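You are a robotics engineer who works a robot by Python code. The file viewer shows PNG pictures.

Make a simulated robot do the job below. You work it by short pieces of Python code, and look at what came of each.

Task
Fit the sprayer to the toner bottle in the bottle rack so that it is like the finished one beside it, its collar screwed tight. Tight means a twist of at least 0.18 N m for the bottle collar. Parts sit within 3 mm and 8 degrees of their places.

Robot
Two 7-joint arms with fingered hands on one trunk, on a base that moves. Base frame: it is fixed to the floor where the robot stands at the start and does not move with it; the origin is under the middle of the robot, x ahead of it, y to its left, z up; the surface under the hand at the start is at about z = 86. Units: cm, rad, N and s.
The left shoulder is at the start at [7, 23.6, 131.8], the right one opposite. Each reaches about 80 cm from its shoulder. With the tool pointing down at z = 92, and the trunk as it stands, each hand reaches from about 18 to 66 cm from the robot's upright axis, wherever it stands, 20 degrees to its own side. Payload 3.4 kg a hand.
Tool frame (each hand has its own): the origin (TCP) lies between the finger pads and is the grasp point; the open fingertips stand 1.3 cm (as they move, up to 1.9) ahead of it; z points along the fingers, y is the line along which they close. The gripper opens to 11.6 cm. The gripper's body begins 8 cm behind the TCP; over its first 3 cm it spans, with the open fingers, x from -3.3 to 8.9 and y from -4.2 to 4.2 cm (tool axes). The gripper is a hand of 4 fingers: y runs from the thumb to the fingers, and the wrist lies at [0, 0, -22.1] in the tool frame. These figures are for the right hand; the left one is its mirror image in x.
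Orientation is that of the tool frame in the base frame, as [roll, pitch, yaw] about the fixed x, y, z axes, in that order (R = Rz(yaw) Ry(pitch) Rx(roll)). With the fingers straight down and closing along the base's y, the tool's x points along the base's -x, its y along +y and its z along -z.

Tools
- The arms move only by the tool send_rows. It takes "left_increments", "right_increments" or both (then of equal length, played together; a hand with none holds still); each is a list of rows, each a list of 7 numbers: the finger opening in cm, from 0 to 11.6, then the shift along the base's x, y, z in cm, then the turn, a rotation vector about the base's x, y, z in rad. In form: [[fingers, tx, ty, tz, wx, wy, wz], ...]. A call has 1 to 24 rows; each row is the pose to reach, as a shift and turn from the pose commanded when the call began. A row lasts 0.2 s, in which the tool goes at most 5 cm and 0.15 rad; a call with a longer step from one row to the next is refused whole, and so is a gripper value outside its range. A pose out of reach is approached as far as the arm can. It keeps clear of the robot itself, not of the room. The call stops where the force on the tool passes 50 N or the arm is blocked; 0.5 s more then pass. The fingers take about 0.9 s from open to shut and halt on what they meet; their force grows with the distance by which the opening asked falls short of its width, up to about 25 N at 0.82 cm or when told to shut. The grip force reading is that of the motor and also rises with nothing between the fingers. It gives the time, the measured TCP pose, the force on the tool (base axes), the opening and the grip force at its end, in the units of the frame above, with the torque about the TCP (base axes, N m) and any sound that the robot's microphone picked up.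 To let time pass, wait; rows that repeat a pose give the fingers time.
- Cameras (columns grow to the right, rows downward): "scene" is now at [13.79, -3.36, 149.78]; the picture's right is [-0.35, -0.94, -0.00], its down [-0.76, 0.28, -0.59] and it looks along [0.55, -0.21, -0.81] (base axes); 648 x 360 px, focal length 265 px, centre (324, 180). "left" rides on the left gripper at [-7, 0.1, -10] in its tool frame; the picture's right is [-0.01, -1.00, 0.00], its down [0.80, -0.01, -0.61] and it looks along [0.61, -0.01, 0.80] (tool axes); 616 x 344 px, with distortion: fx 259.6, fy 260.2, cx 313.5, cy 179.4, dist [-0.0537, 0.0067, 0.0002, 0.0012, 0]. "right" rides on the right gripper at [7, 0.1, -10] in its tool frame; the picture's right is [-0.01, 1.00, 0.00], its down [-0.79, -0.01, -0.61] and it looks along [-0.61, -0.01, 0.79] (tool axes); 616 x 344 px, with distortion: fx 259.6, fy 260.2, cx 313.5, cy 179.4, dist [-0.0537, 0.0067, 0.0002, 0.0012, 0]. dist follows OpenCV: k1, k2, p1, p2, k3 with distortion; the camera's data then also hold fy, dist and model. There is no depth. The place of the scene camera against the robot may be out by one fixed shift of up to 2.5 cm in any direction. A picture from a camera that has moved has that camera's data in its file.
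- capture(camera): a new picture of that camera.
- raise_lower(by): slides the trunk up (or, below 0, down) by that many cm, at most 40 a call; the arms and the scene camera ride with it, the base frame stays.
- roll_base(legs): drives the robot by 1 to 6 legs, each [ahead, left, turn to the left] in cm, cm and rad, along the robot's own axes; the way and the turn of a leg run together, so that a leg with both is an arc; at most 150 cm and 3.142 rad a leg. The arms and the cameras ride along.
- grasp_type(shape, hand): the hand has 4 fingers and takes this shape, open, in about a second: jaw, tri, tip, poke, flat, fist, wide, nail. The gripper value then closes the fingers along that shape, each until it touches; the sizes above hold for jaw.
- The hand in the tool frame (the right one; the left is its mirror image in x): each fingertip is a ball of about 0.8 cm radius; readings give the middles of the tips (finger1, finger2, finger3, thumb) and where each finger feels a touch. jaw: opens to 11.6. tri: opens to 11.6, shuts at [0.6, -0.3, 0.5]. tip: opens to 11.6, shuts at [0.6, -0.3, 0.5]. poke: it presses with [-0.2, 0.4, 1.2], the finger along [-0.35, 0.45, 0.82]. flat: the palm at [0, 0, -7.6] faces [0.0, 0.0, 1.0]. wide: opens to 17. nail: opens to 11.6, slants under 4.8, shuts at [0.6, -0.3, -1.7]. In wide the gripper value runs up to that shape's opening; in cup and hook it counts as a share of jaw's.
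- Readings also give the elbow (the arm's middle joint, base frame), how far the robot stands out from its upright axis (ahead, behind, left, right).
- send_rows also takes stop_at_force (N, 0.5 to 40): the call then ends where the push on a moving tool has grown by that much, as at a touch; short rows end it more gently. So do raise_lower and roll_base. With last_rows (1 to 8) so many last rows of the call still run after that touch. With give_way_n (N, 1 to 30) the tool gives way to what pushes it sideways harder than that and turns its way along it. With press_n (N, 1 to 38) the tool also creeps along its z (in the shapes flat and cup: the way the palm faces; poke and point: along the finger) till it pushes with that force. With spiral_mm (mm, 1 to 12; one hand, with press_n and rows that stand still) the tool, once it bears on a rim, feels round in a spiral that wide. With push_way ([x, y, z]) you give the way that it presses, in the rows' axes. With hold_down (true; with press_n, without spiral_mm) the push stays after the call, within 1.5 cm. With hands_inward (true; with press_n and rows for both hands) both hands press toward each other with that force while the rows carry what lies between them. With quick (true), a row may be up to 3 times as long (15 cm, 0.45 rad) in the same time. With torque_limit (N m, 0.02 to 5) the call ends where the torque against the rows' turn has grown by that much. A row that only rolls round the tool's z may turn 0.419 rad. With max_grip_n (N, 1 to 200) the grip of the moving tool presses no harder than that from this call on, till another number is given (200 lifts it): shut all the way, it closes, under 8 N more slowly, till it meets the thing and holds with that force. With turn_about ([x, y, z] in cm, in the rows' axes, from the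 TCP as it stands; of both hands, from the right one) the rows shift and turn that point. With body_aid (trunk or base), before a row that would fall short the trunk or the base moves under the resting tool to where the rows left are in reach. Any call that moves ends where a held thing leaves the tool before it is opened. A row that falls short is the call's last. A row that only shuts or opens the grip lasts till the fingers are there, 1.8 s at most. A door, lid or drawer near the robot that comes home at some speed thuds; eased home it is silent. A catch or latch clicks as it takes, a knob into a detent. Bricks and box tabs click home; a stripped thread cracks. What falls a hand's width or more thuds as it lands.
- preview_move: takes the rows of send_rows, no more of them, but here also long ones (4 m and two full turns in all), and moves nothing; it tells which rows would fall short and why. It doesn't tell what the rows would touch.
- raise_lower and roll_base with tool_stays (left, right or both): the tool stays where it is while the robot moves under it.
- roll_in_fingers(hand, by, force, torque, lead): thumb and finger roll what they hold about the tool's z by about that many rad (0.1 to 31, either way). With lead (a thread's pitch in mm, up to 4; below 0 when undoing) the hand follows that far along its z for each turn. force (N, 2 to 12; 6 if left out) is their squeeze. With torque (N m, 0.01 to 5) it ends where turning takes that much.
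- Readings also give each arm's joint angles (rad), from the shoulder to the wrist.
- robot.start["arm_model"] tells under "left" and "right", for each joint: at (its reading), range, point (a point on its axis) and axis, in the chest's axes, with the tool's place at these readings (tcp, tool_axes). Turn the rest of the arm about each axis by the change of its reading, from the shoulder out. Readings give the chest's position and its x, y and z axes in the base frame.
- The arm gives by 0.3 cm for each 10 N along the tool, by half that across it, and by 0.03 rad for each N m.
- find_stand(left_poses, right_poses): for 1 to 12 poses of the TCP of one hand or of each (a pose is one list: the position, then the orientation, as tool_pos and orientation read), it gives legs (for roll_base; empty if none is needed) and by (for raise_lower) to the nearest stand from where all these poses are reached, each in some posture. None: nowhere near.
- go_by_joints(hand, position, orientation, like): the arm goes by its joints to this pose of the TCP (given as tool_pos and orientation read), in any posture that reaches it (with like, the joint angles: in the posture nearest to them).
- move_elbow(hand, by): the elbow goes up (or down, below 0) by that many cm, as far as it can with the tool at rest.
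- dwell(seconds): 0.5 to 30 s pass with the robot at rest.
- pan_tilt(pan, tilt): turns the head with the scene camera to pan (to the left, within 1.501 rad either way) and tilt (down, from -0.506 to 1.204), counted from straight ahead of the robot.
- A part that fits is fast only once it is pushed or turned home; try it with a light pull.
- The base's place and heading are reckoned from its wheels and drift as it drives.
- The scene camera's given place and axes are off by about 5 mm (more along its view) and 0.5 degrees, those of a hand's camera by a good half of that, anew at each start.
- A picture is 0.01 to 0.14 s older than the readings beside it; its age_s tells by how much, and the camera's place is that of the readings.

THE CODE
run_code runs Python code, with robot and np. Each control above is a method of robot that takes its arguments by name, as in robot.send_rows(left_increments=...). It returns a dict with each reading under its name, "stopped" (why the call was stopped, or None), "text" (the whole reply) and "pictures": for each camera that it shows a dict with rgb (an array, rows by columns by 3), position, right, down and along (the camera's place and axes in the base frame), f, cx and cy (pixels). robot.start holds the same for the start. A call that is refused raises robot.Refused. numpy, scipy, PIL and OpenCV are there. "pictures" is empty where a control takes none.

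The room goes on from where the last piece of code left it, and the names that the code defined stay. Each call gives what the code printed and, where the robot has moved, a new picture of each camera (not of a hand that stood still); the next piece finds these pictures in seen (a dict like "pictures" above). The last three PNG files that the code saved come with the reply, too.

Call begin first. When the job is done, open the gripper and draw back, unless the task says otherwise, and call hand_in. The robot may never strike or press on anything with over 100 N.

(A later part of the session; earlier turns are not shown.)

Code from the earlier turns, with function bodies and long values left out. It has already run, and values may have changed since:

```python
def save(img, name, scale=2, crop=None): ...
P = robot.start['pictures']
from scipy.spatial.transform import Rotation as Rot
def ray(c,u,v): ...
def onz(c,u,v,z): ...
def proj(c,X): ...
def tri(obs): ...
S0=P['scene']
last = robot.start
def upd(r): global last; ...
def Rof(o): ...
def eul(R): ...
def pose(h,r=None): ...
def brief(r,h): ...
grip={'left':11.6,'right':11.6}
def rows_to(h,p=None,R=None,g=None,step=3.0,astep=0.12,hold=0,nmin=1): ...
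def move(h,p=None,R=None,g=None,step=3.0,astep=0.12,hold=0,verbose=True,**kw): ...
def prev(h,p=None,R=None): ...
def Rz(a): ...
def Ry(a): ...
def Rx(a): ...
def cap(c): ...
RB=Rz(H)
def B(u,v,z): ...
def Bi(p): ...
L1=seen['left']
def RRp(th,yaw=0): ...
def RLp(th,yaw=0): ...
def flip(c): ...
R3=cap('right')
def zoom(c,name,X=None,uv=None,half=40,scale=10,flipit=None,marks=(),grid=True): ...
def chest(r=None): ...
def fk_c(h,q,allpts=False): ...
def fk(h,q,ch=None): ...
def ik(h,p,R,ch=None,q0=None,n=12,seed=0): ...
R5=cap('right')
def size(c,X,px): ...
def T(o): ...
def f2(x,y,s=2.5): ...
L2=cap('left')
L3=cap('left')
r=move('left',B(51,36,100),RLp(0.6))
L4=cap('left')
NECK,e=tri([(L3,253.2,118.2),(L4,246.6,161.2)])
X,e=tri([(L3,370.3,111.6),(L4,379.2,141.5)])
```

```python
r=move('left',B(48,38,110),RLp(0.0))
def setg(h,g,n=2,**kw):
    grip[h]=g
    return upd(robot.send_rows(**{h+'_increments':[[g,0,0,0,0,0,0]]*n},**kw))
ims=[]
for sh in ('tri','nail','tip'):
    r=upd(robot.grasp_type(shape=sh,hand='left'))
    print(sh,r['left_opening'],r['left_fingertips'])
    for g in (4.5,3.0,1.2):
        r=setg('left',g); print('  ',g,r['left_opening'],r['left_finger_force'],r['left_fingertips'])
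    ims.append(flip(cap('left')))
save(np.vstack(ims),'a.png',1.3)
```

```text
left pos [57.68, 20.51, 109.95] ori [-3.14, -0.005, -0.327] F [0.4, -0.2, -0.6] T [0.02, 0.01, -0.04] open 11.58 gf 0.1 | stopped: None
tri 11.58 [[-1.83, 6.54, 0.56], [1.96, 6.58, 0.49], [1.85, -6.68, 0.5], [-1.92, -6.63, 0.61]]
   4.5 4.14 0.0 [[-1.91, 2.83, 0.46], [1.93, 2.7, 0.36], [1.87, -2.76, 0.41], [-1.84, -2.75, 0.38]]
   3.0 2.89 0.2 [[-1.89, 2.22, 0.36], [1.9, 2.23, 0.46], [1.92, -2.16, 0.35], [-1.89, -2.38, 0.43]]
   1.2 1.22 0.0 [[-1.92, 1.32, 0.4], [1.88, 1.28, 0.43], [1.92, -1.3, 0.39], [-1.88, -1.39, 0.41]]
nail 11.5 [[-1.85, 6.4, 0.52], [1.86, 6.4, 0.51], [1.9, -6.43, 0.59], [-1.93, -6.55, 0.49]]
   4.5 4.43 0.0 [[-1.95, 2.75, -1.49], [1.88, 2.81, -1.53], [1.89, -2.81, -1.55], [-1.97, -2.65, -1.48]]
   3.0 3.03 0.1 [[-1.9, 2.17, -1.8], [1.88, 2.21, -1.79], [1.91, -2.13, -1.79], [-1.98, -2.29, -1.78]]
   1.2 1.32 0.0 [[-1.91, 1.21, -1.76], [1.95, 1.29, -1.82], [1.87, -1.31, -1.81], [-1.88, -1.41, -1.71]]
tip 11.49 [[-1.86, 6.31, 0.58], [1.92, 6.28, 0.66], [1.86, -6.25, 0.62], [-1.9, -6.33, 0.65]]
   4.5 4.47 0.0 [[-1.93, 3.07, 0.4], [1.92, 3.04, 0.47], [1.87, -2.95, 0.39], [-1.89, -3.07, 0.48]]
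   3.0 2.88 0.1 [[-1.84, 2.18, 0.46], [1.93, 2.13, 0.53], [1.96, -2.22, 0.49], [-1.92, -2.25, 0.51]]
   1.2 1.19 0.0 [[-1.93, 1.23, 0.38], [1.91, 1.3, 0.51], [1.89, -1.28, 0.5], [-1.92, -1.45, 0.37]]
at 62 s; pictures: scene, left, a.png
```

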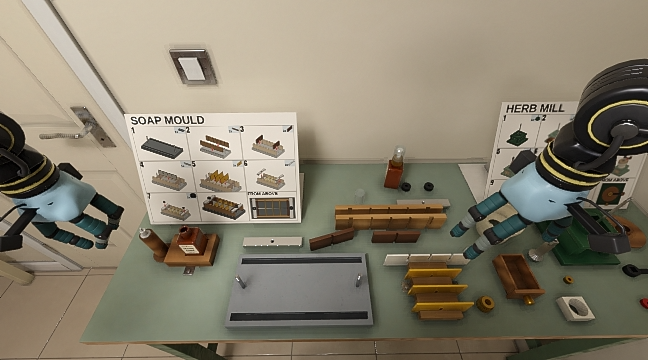

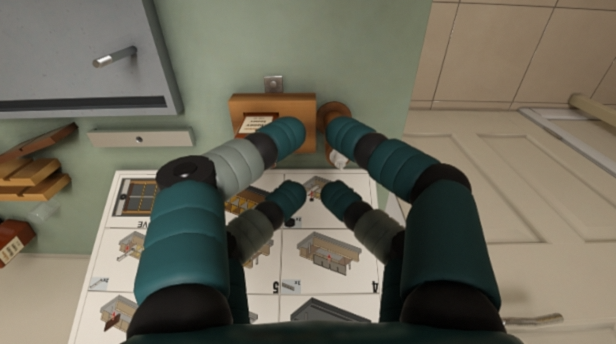

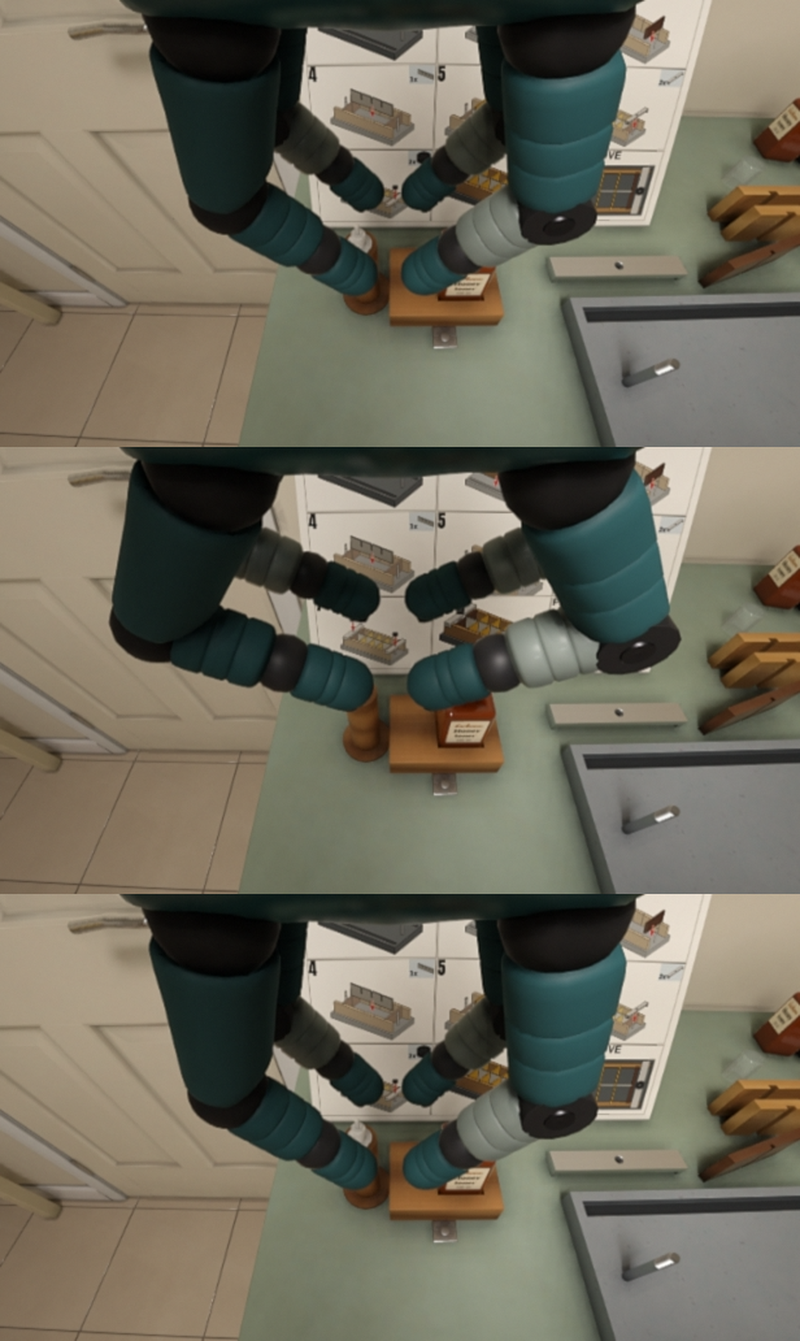

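```python
r=move('left',B(40,30,112),RLp(0.0),g=4.0)
r=upd(robot.pan_tilt(pan=1.2,tilt=1.0))
S2=cap('scene'); save(S2,'a.png',2)
print(Bi(onz(S0,40,243,0)))
r=upd(robot.pan_tilt(pan=0.0,tilt=0.9))
```

```text
left pos [47.38, 15.76, 112.08] ori [-3.142, -0.005, -0.325] F [-0.5, -0.2, -0.2] T [0.0, 0.01, 0.02] open 4.03 gf 0.0 | stopped: None
[ 82.44 168.91   0.  ]
at 67 s; pictures: scene, left, a.png
```

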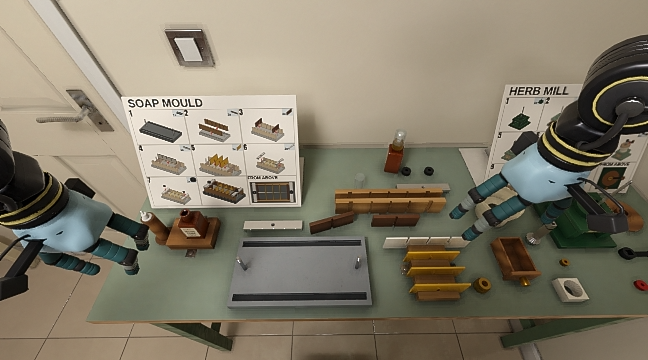

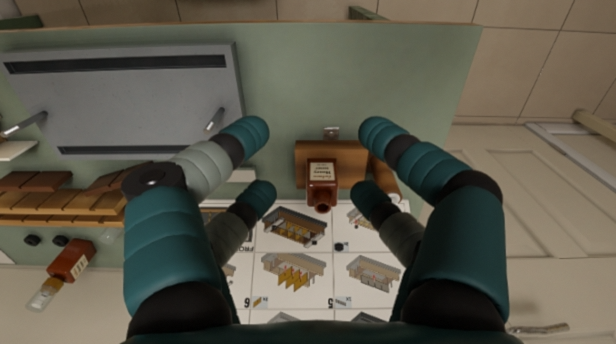

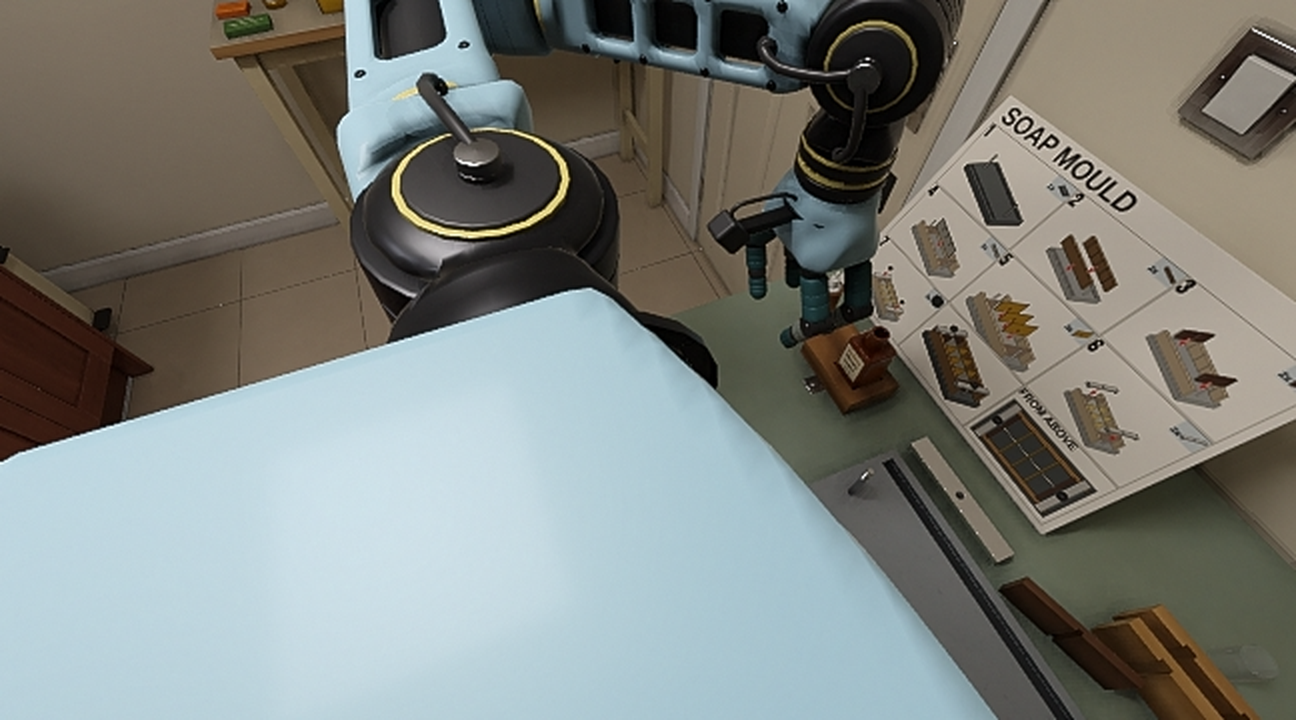

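```python
S3=seen['scene']; L5=seen['left']
print('leg foot',Bi(onz(S0,236,316,0)),Bi(onz(S3,229,350,0)))
Lb=P['left']
print('base front (robot frame)',[onz(Lb,u,v,z) for z in (20,30) for u,v in ((310,68),(258,100),(360,100))])
print('poster TR',T([(L2,*f2(1275,75)),(S3,296,95)]),'TL',T([(L2,*f2(568,64)),(S3,122,97)]))
print('poster grid',T([(L2,*f2(810,420)),(L4,291.3,181.7),(S3,197,178)]))
print('fin',T([(L5,42,298),(L2,*f2(1539,275)),(S3,399,136)]))
zoom(L5,'a.png',X=B(78.54,-21.45,96),half=(45,45),scale=10)
```

```text
leg foot [39.29 45.38  0.  ] [39.44 45.37  0.  ]
base front (robot frame) [array([20.83,  0.24, 20.  ]), array([ 7.49, 22.64, 20.  ]), array([  7.88, -21.33,  20.  ]), array([23.33,  0.14, 30.  ]), array([11.21, 20.48, 30.  ]), array([ 11.57, -19.46,  30.  ])]
poster TR (array([ 79.82,   6.38, 112.68]), [0.12, 0.12]) TL (array([ 79.43,  47.9 , 112.58]), [0.09, 0.09])
poster grid (array([68.87, 33.71, 95.02]), [0.14, 0.04, 0.16])
fin (array([ 80.01, -21.25,  99.6 ]), [0.72, 0.85, 0.13])
at 67 s; pictures: a.png
```

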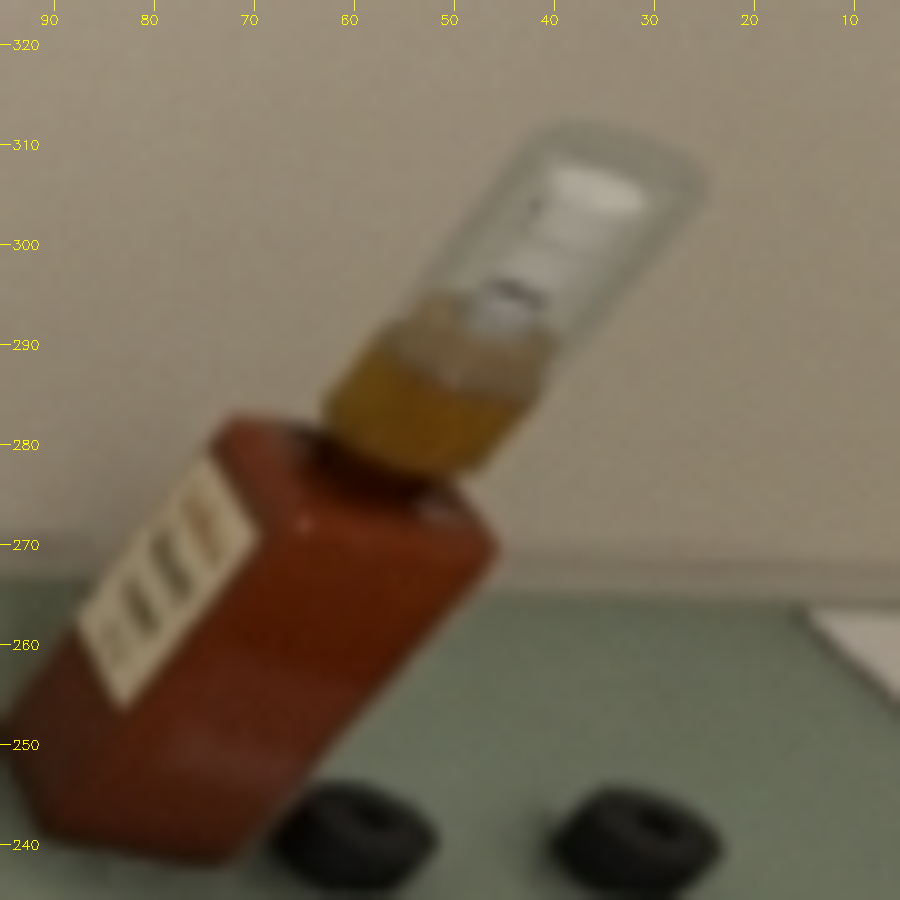

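```python
r=move('left',B(38,26,114),RLp(0.0))
r=upd(robot.roll_base(legs=[[-2,0,0],[0,30,0]]))
print(r['robot x, y, heading'],Bi([*r['robot x, y, heading'][:2],0]),r['stopped'])
print(Bi(pose('left')[0]),Bi(pose('right')[0]))
for th in (0.4,0.6):
    print(th,ik('right',B(55,19,101),RRp(th,np.pi/2),n=6))
prev('right',B(55,19,101),RRp(0.6,np.pi/2))
```

```text
left pos [46.8, 14.89, 112.56] ori [3.138, 0.009, -0.324] F [0.3, 0.7, -0.5] T [-0.02, 0.02, 0.01] open 4.03 gf 0.0 | stopped: None
[16.85, 25.59, -0.325] [ 7.8  29.63  0.  ] None
[ 37.72  58.57 112.66] [ 43.1    1.34 113.99]
0.4 [array([ 1.24,  0.81, -1.47,  1.74, -1.56,  1.16,  0.86]), array([ 1.15,  0.8 , -1.35,  1.74,  1.53, -1.22, -2.29])]
0.6 [array([ 1.08,  0.89, -1.33,  1.72, -1.43,  1.06,  0.67]), array([ 0.92,  0.84, -1.11,  1.72,  1.6 , -1.17, -2.46])]
every row is in reach
right fingertips at the last pose, as now bent (base frame): [[51.7, 1.7, 99.6], [52.7, 4.6, 101.7], [65.2, 0.4, 101.7], [64.2, -2.6, 99.6]]
at 70 s; pictures: scene, right, left
```

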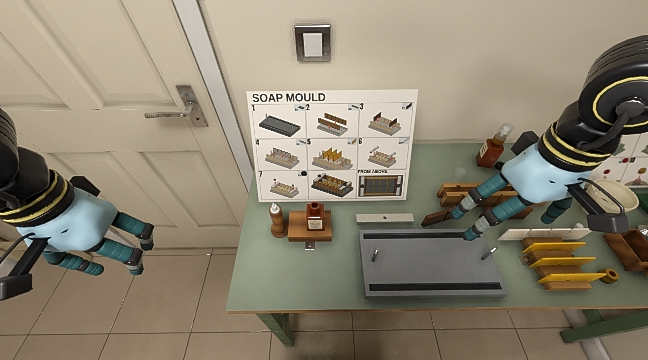

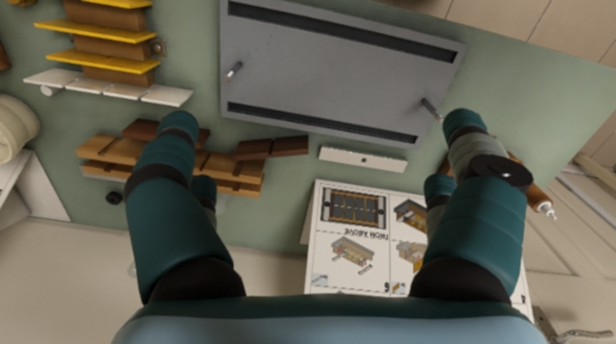

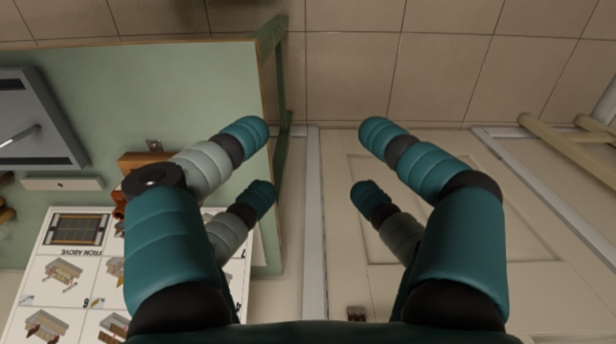

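```python
r=move('right',B(52,14,110),RRp(0.4,np.pi/2),step=2.5)
r=move('right',B(55.5,20,102),RRp(0.6,np.pi/2))
print(r['right_joint angles'],Bi(r['right_elbow']))
r=move('left',B(54,40.9,108),RLp(0.0))
print(r['left_joint angles'],Bi(r['left_elbow']))
R9=cap('right'); L6=cap('left')
zoom(R9,'a.png',X=B(56.1,35,98),half=(60,50),scale=9,marks=[B(56.1,31.62,97.74),B(56.03,40.87,98.71)])
zoom(L6,'b.png',X=B(56.1,36,98),half=(85,50),scale=8,marks=[B(56.1,31.62,97.74),B(56.03,40.87,98.71)])
```

```text
right pos [53.8, -2.95, 110.19] ori [3.137, 0.402, -1.901] F [0.4, -0.4, 0.5] T [-0.04, -0.02, 0.0] open 11.61 gf 0.1 | stopped: None
right pos [59.03, 1.06, 101.74] ori [-3.139, 0.599, -1.894] F [0.4, -0.5, -0.2] T [0.03, 0.0, 0.03] open 11.61 gf 0.0 | stopped: None
[-1.176, 2.519, 0.658, 1.714, -0.49, 0.562, 0.218] [ 37.01  -8.71 138.62]
left pos [64.16, 21.41, 108.04] ori [-3.138, 0.004, -0.325] F [0.4, -0.5, -0.4] T [0.01, -0.03, 0.03] open 4.03 gf 0.1 | stopped: None
[1.443, 0.642, -1.473, 1.792, -1.667, 1.616, 2.717] [ 38.46  67.18 128.89]
at 78 s; pictures: scene, right, left, a.png, b.png
```

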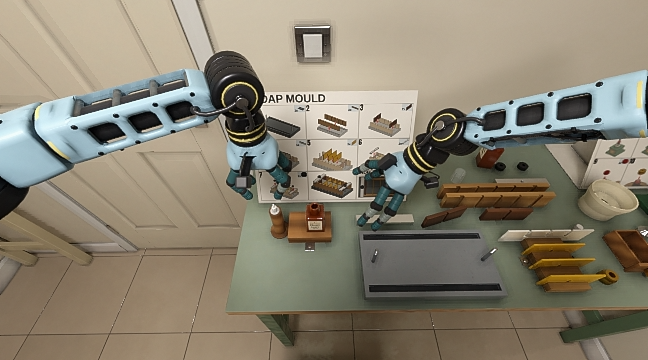

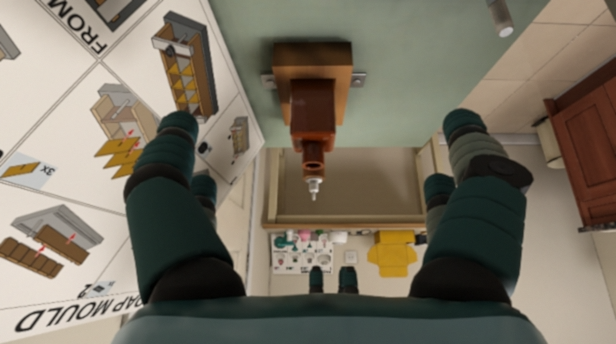

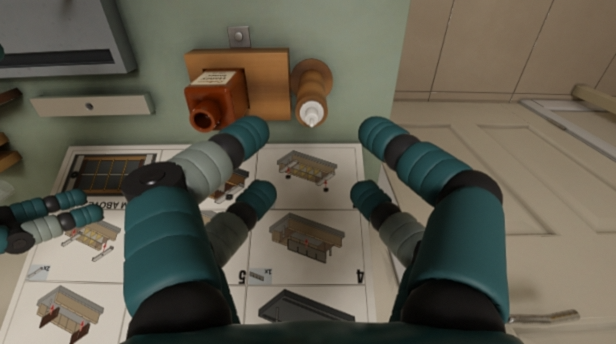

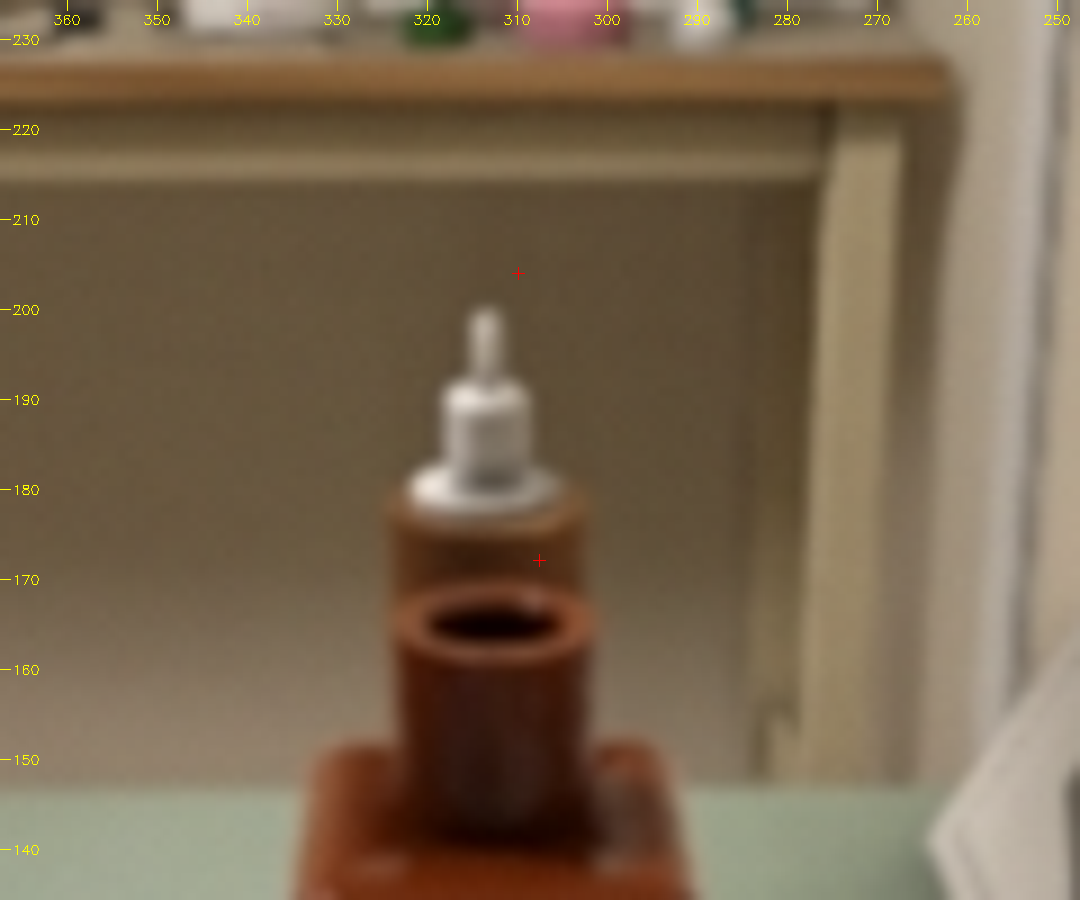

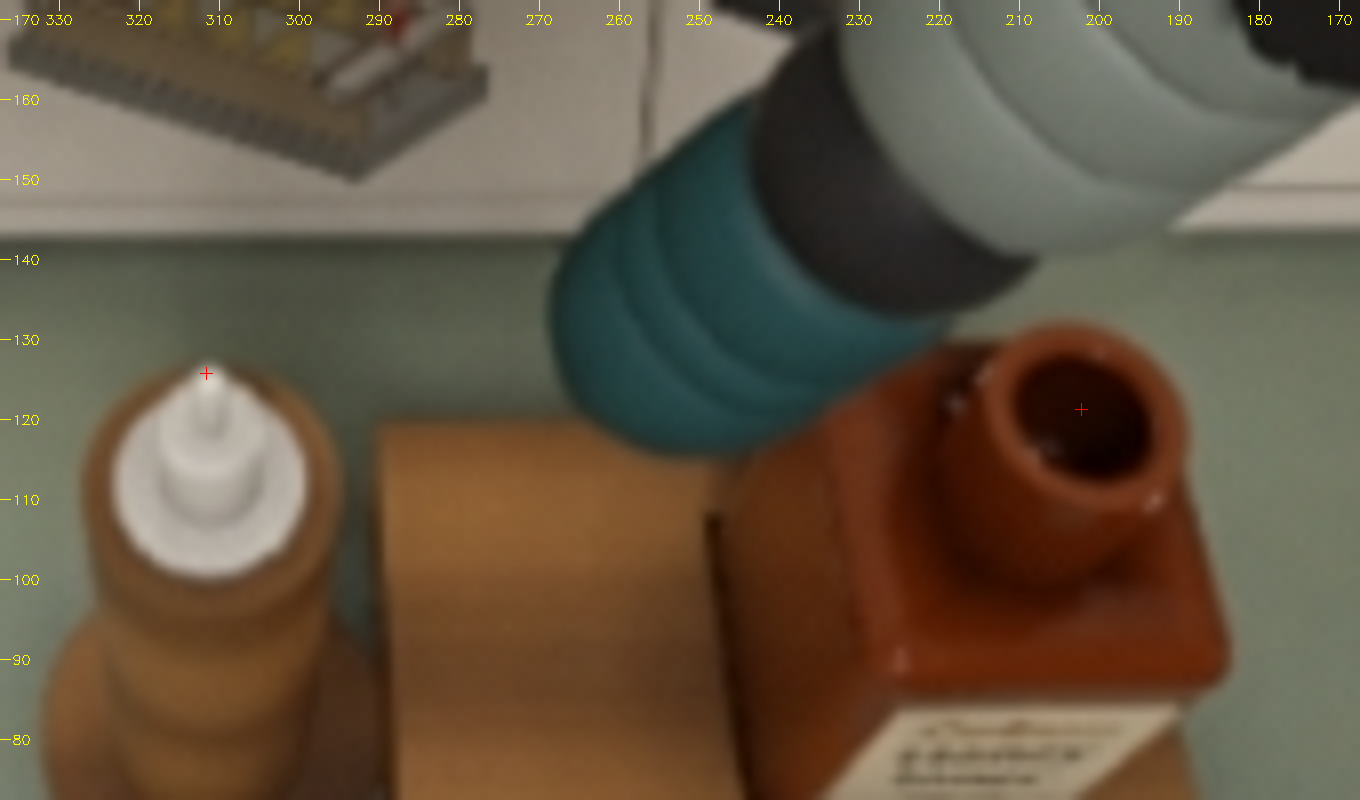

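```python
def camR(c): 
    M=np.array([c['right'],c['down'],c['along']],float).T
    U,_,Vt=np.linalg.svd(M); return U@Vt
np.set_printoptions(precision=3,suppress=True)
for h in ('left','right'):
    for i in range(2):
        r=robot.capture(camera=h); c=r['pictures'][h]
        print(list(r.keys())[:8])
        p,R=pose(h,r if h+'_tool_pos' in r else last)
        print(h,p,R.T@(c['position']-p),Rot.from_matrix(R.T@camR(c)).as_rotvec(),c['position'])
for c,p,o in ((P['left'],robot.start['left_tool_pos'],robot.start['left_orientation']),(P['right'],robot.start['right_tool_pos'],robot.start['right_orientation']),
              (R3,[59.85, -42.58, 103.52],[-3.14, 0.494, 2.813]),(R5,[41.26, -52.95, 100.88],[-3.138, -0.001, 2.823]),(L4,[59.94, 17.99, 100.05],[3.135, -0.596, -0.322])):
    R=Rof(o); print(R.T@(c['position']-np.array(p)),Rot.from_matrix(R.T@camR(c)).as_rotvec())
```

```text
['stopped', 'text', 'taken', 'pictures']
left [ 64.16  21.41 108.04] [-7.165 -0.136 -9.891] [-0.51   0.514 -1.519] [ 57.44  23.78 117.96]
['stopped', 'text', 'taken', 'pictures']
left [ 64.16  21.41 108.04] [-7.165 -0.136 -9.891] [-0.51   0.514 -1.519] [ 57.44  23.78 117.96]
['stopped', 'text', 'taken', 'pictures']
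right [ 59.08   1.05 101.81] [  7.007   0.213 -10.039] [-0.509 -0.513  1.517] [ 55.25  -9.74 106.15]
['stopped', 'text', 'taken', 'pictures']
right [ 59.08   1.05 101.81] [  7.007   0.213 -10.039] [-0.509 -0.513  1.517] [ 55.25  -9.74 106.15]
[-6.87   0.322 -9.913] [-0.507  0.514 -1.519]
[ 7.2    0.06  -9.858] [-0.512 -0.514  1.519]
[ 7.065  0.055 -9.972] [-0.51  -0.516  1.519]
[ 7.084  0.085 -9.893] [-0.51  -0.514  1.518]
[ -7.035  -0.047 -10.185] [-0.51   0.513 -1.518]
at 78 s; pictures: none, as the robot has not moved
```

```python
CAL={'right':[R9],'left':[L6]}
r=move('left',B(42,55,113),RLp(0.0,-0.3),g=11.6,verbose=False)
def look(h,tgt,th,yaw,d):
    R=(RRp if h=='right' else RLp)(th,yaw)
    a=th+0.65
    dirv=RB@Rz(yaw)@np.array([np.sin(a),0,-np.cos(a)])
    return B(*tgt)-d*dirv,R
for th,yaw,d,tg in [(0.3,1.2,13,(56,33,98)),(0.0,1.2,11,(56,33,98)),(0.0,0.6,11,(56,33,98)),(0.4,0.6,13,(56,33,98)),(0.6,0.6,16,(58,30,99)),(0.5,0.2,16,(58,28,99)),(0.1,0.2,12,(56,30,98)),(-0.2,0.4,12,(54,30,98))]:
    p,R=look('right',tg,th,yaw,d)
    r=move('right',p,R,verbose=False,hold=1)
    print(Bi(p),Bi(pose('right')[0]),r['right_joint angles'],r['stopped'])
    CAL['right'].append(cap('right'))
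ims=[flip(c) for c in CAL['right']]
save(np.vstack([np.hstack(ims[i:i+3]) for i in (0,3,6)]),'a.png',1)
```

```text
[ 52.168  23.144 105.562] [ 52.182  23.017 105.65 ] [-1.087, 2.567, 0.885, 1.981, -1.33, 0.754, 1.571] None
[ 53.588  26.795 106.757] [ 52.292  23.318 105.59 ] [-1.15, 2.566, 0.955, 1.957, -1.37, 0.831, 1.593] None
[ 50.506  29.241 106.757] [ 52.102  23.444 105.74 ] [-1.152, 2.557, 0.969, 1.963, -1.377, 0.845, 1.607] None
[ 46.693  26.633 104.468] [ 49.301  24.896 105.16 ] [-1.14, 2.566, 0.958, 2.147, -1.698, 0.803, 2.26] None
[ 45.468  21.427 104.045] [ 45.635  21.402 104.22 ] [-1.164, 2.349, 0.798, 2.499, -2.471, 0.862, 3.011] None
[ 43.687  25.099 105.536] [ 45.657  21.462 104.29 ] [-1.159, 2.354, 0.803, 2.496, -2.445, 0.862, 3.009] None
[ 47.983  28.375 106.78 ] [ 46.506  24.049 105.47 ] [-1.141, 2.567, 0.981, 2.314, -1.95, 0.949, 2.986] None
[ 49.192  27.967 108.805] [ 46.581  24.074 105.59 ] [-1.159, 2.557, 0.997, 2.307, -1.937, 0.96, 2.964] None
at 87 s; pictures: scene, right, left, a.png
```

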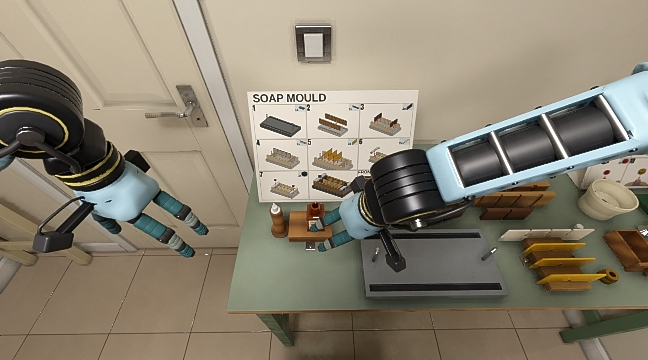

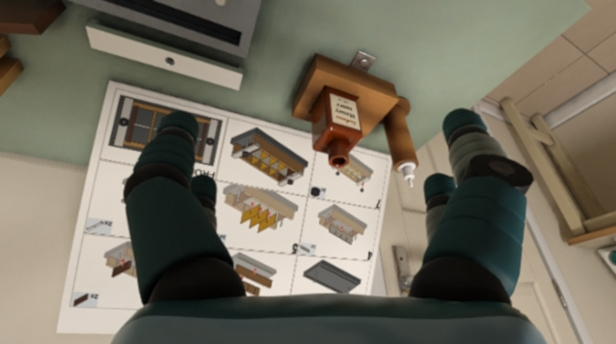

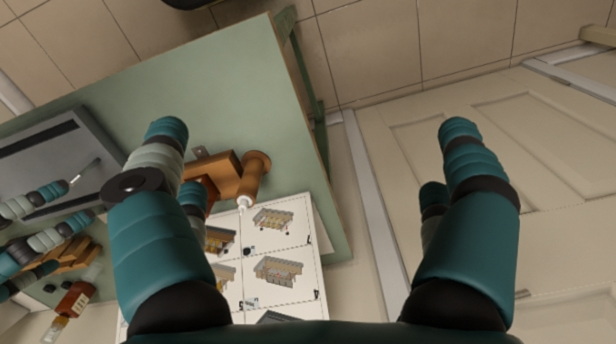

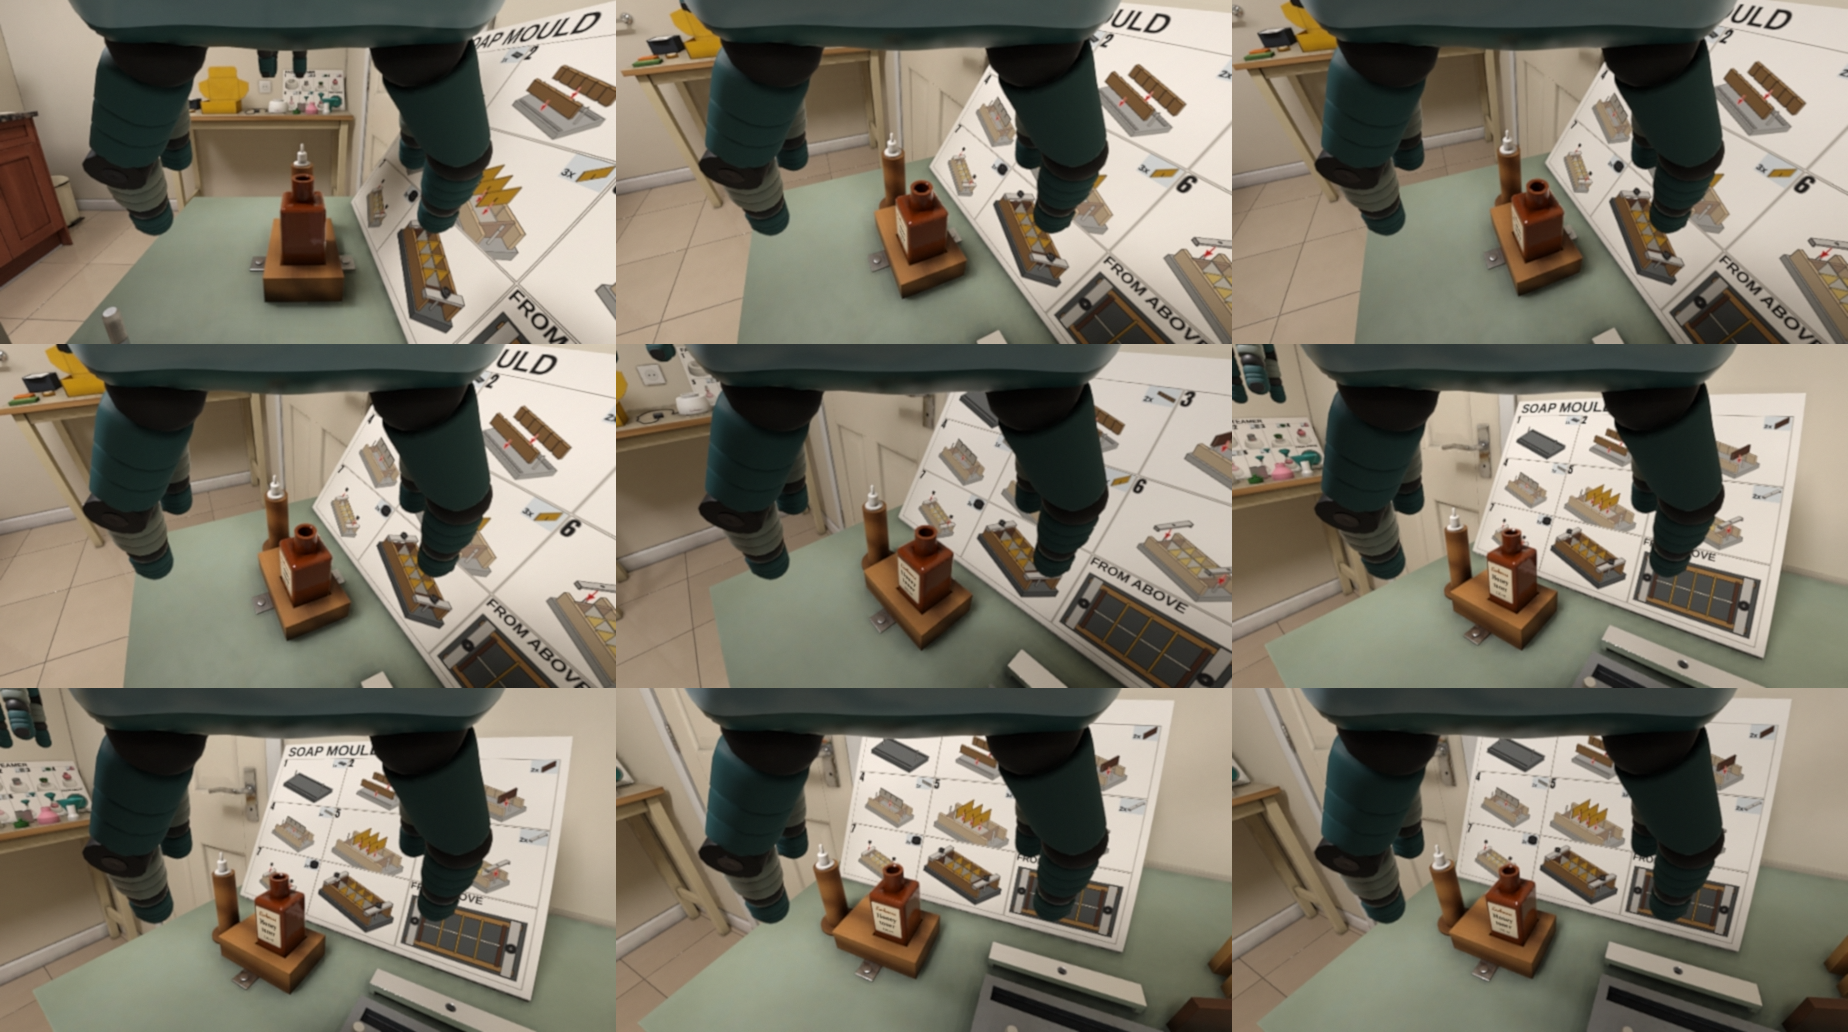

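```python
r=move('right',B(44,10,116),RRp(0.0,0.5))
p,R=pose('right')
sol=ik('right',p,R,n=8); print(sol, r['right_joint angles'])
```

```text
right pos [45.21, -4.47, 116.01] ori [-3.142, -0.003, -2.968] F [0.2, -0.5, 0.0] T [0.02, -0.02, -0.04] open 11.61 gf 0.1 | stopped: None
[array([-0.579,  2.271,  0.737,  2.237, -1.086,  1.252,  2.095]), array([ 1.956,  1.067, -1.747,  2.238, -1.323,  1.586,  2.224]), array([-0.631,  2.238,  0.795,  2.237,  2.023, -1.291, -1.026])] [-0.768, 2.168, 0.953, 2.25, -1.187, 1.382, 2.168]
at 89 s; pictures: scene, right
```

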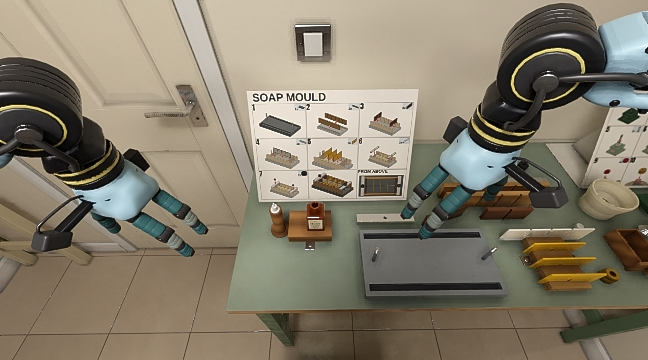

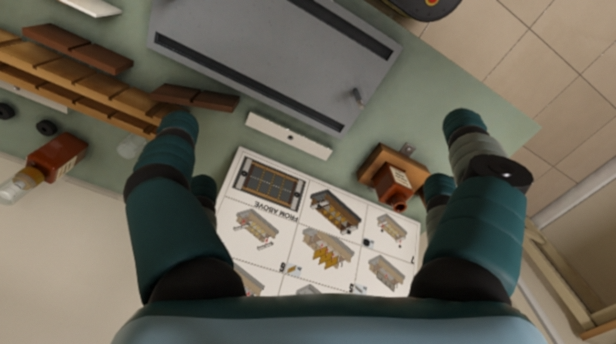

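```python
CAL['right']=[CAL['right'][i] for i in (0,1,4,5,7)]+[seen['right']]
r=upd(robot.go_by_joints(hand='right',position=list(p),orientation=list(eul(R)),like=[1.75,1.05,-1.55,2.238,-1.35,1.65,2.2]))
brief(r,'right'); print(r['right_joint angles'],Bi(r['right_elbow']))
for th,yaw,d,tg in [(0.0,1.2,12,(56,33,98)),(0.0,0.6,12,(56,33,98)),(0.0,0.1,12,(56,30,98)),(-0.25,0.4,12,(54,30,98)),(0.0,1.7,12,(56,30,98))]:
    p,R=look('right',tg,th,yaw,d)
    r=move('right',p,R,verbose=False,hold=1)
    print(Bi(p),Bi(pose('right')[0]),r['right_joint angles'],r['stopped'])
    CAL['right'].append(cap('right'))
r=move('right',B(46,5,112),RRp(0.0,0.9))
```

```text
right pos [45.26, -4.52, 115.99] ori [3.138, -0.006, -2.969] F [-0.5, -0.5, 1.1] T [-0.04, 0.01, 0.03] open 11.61 gf 0.0 | stopped: None
[1.663, 1.077, -1.477, 2.253, -1.419, 1.681, 2.257] [ 30.478 -16.544 134.57 ]
[ 53.368  26.231 107.553] [ 53.433  26.256 107.56 ] [1.508, 0.393, -1.59, 1.663, -1.641, 1.534, 1.641] None
[ 50.006  28.899 107.553] [ 49.98   29.082 107.75 ] [1.491, 0.344, -1.585, 1.737, -1.651, 1.539, 2.361] None
[ 48.774  29.275 107.553] [ 48.734  29.084 107.3  ] [1.473, 0.344, -1.58, 1.782, -1.674, 1.552, 2.901] None
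[ 49.696  28.18  109.053] [ 49.619  28.274 109.07 ] [1.485, 0.236, -1.543, 1.487, -1.463, 1.735, 2.438] None
[ 56.936  22.798 107.553] [ 57.025  22.644 107.49 ] [1.48, 0.452, -1.553, 1.566, -1.651, 1.541, 0.974] None
right pos [45.02, -10.04, 112.11] ori [3.135, 0.0, -2.568] F [0.3, -0.7, -0.5] T [-0.01, -0.01, 0.02] open 11.61 gf 0.1 | stopped: None
at 105 s; pictures: scene, right
```

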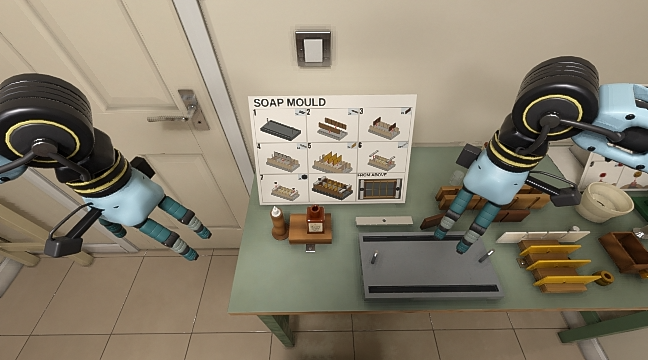

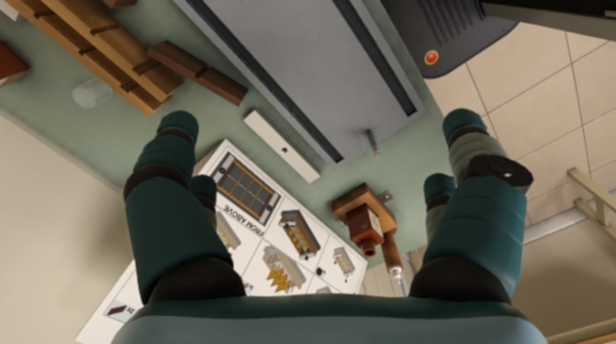

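```python
CAL['right'].append(seen['right'])
print(last['chest position'])
for th,yaw,d,tg in [(0.3,-0.4,14,(56,36,99)),(0.55,-0.7,14,(56,38,100)),(0.5,-1.3,14,(56,38,100)),(0.0,-1.5,12,(56,36,99)),(0.0,-0.9,12,(56,36,99)),(-0.2,-0.5,12,(55,35,99)),(0.0,-0.2,12,(56,33,99)),(0.3,-0.2,14,(56,33,99))]:
    p,R=look('left',tg,th,yaw,d)
    r=move('left',p,R,verbose=False,hold=1)
    print(Bi(p),Bi(pose('left')[0]),r['left_joint angles'],r['stopped'])
    CAL['left'].append(cap('left'))
ims=[flip(c) for c in CAL['left']]
save(np.vstack([np.hstack(ims[i:i+3]) for i in (0,3,6)]),'a.png',1)
```

```text
[17.4, 25.55, 133.13]
[ 45.511  40.435 107.144] [ 45.293  40.175 107.32 ] [1.194, 0.899, -1.393, 2.398, -2.082, 1.511, 2.632] None
[ 46.02   46.406 105.073] [ 46.027  46.638 104.8  ] [1.033, 1.41, -1.431, 2.501, -2.213, 0.915, 2.107] None
[ 52.582  50.313 105.719] [ 52.618  50.315 105.81 ] [1.138, 1.272, -1.332, 2.0, -1.452, 1.052, 0.901] None
[ 55.486  43.244 108.553] [ 55.544  43.229 108.64 ] [1.442, 0.688, -1.478, 1.752, -1.672, 1.6, 1.129] None
[ 51.486  41.689 108.553] [ 51.451  41.691 108.54 ] [1.419, 0.716, -1.477, 1.92, -1.686, 1.6, 1.869] None
[ 50.419  37.502 109.805] [ 50.355  37.523 109.78 ] [1.449, 0.468, -1.475, 1.688, -1.545, 1.775, 2.302] None
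[ 48.883  34.443 108.553] [ 48.91   34.482 108.66 ] [1.412, 0.506, -1.48, 1.892, -1.695, 1.623, 2.752] None
[ 44.839  35.262 107.144] [ 44.92   35.238 107.1  ] [1.311, 0.635, -1.522, 2.304, -2.1, 1.593, 3.021] None
at 118 s; pictures: scene, left, a.png
```

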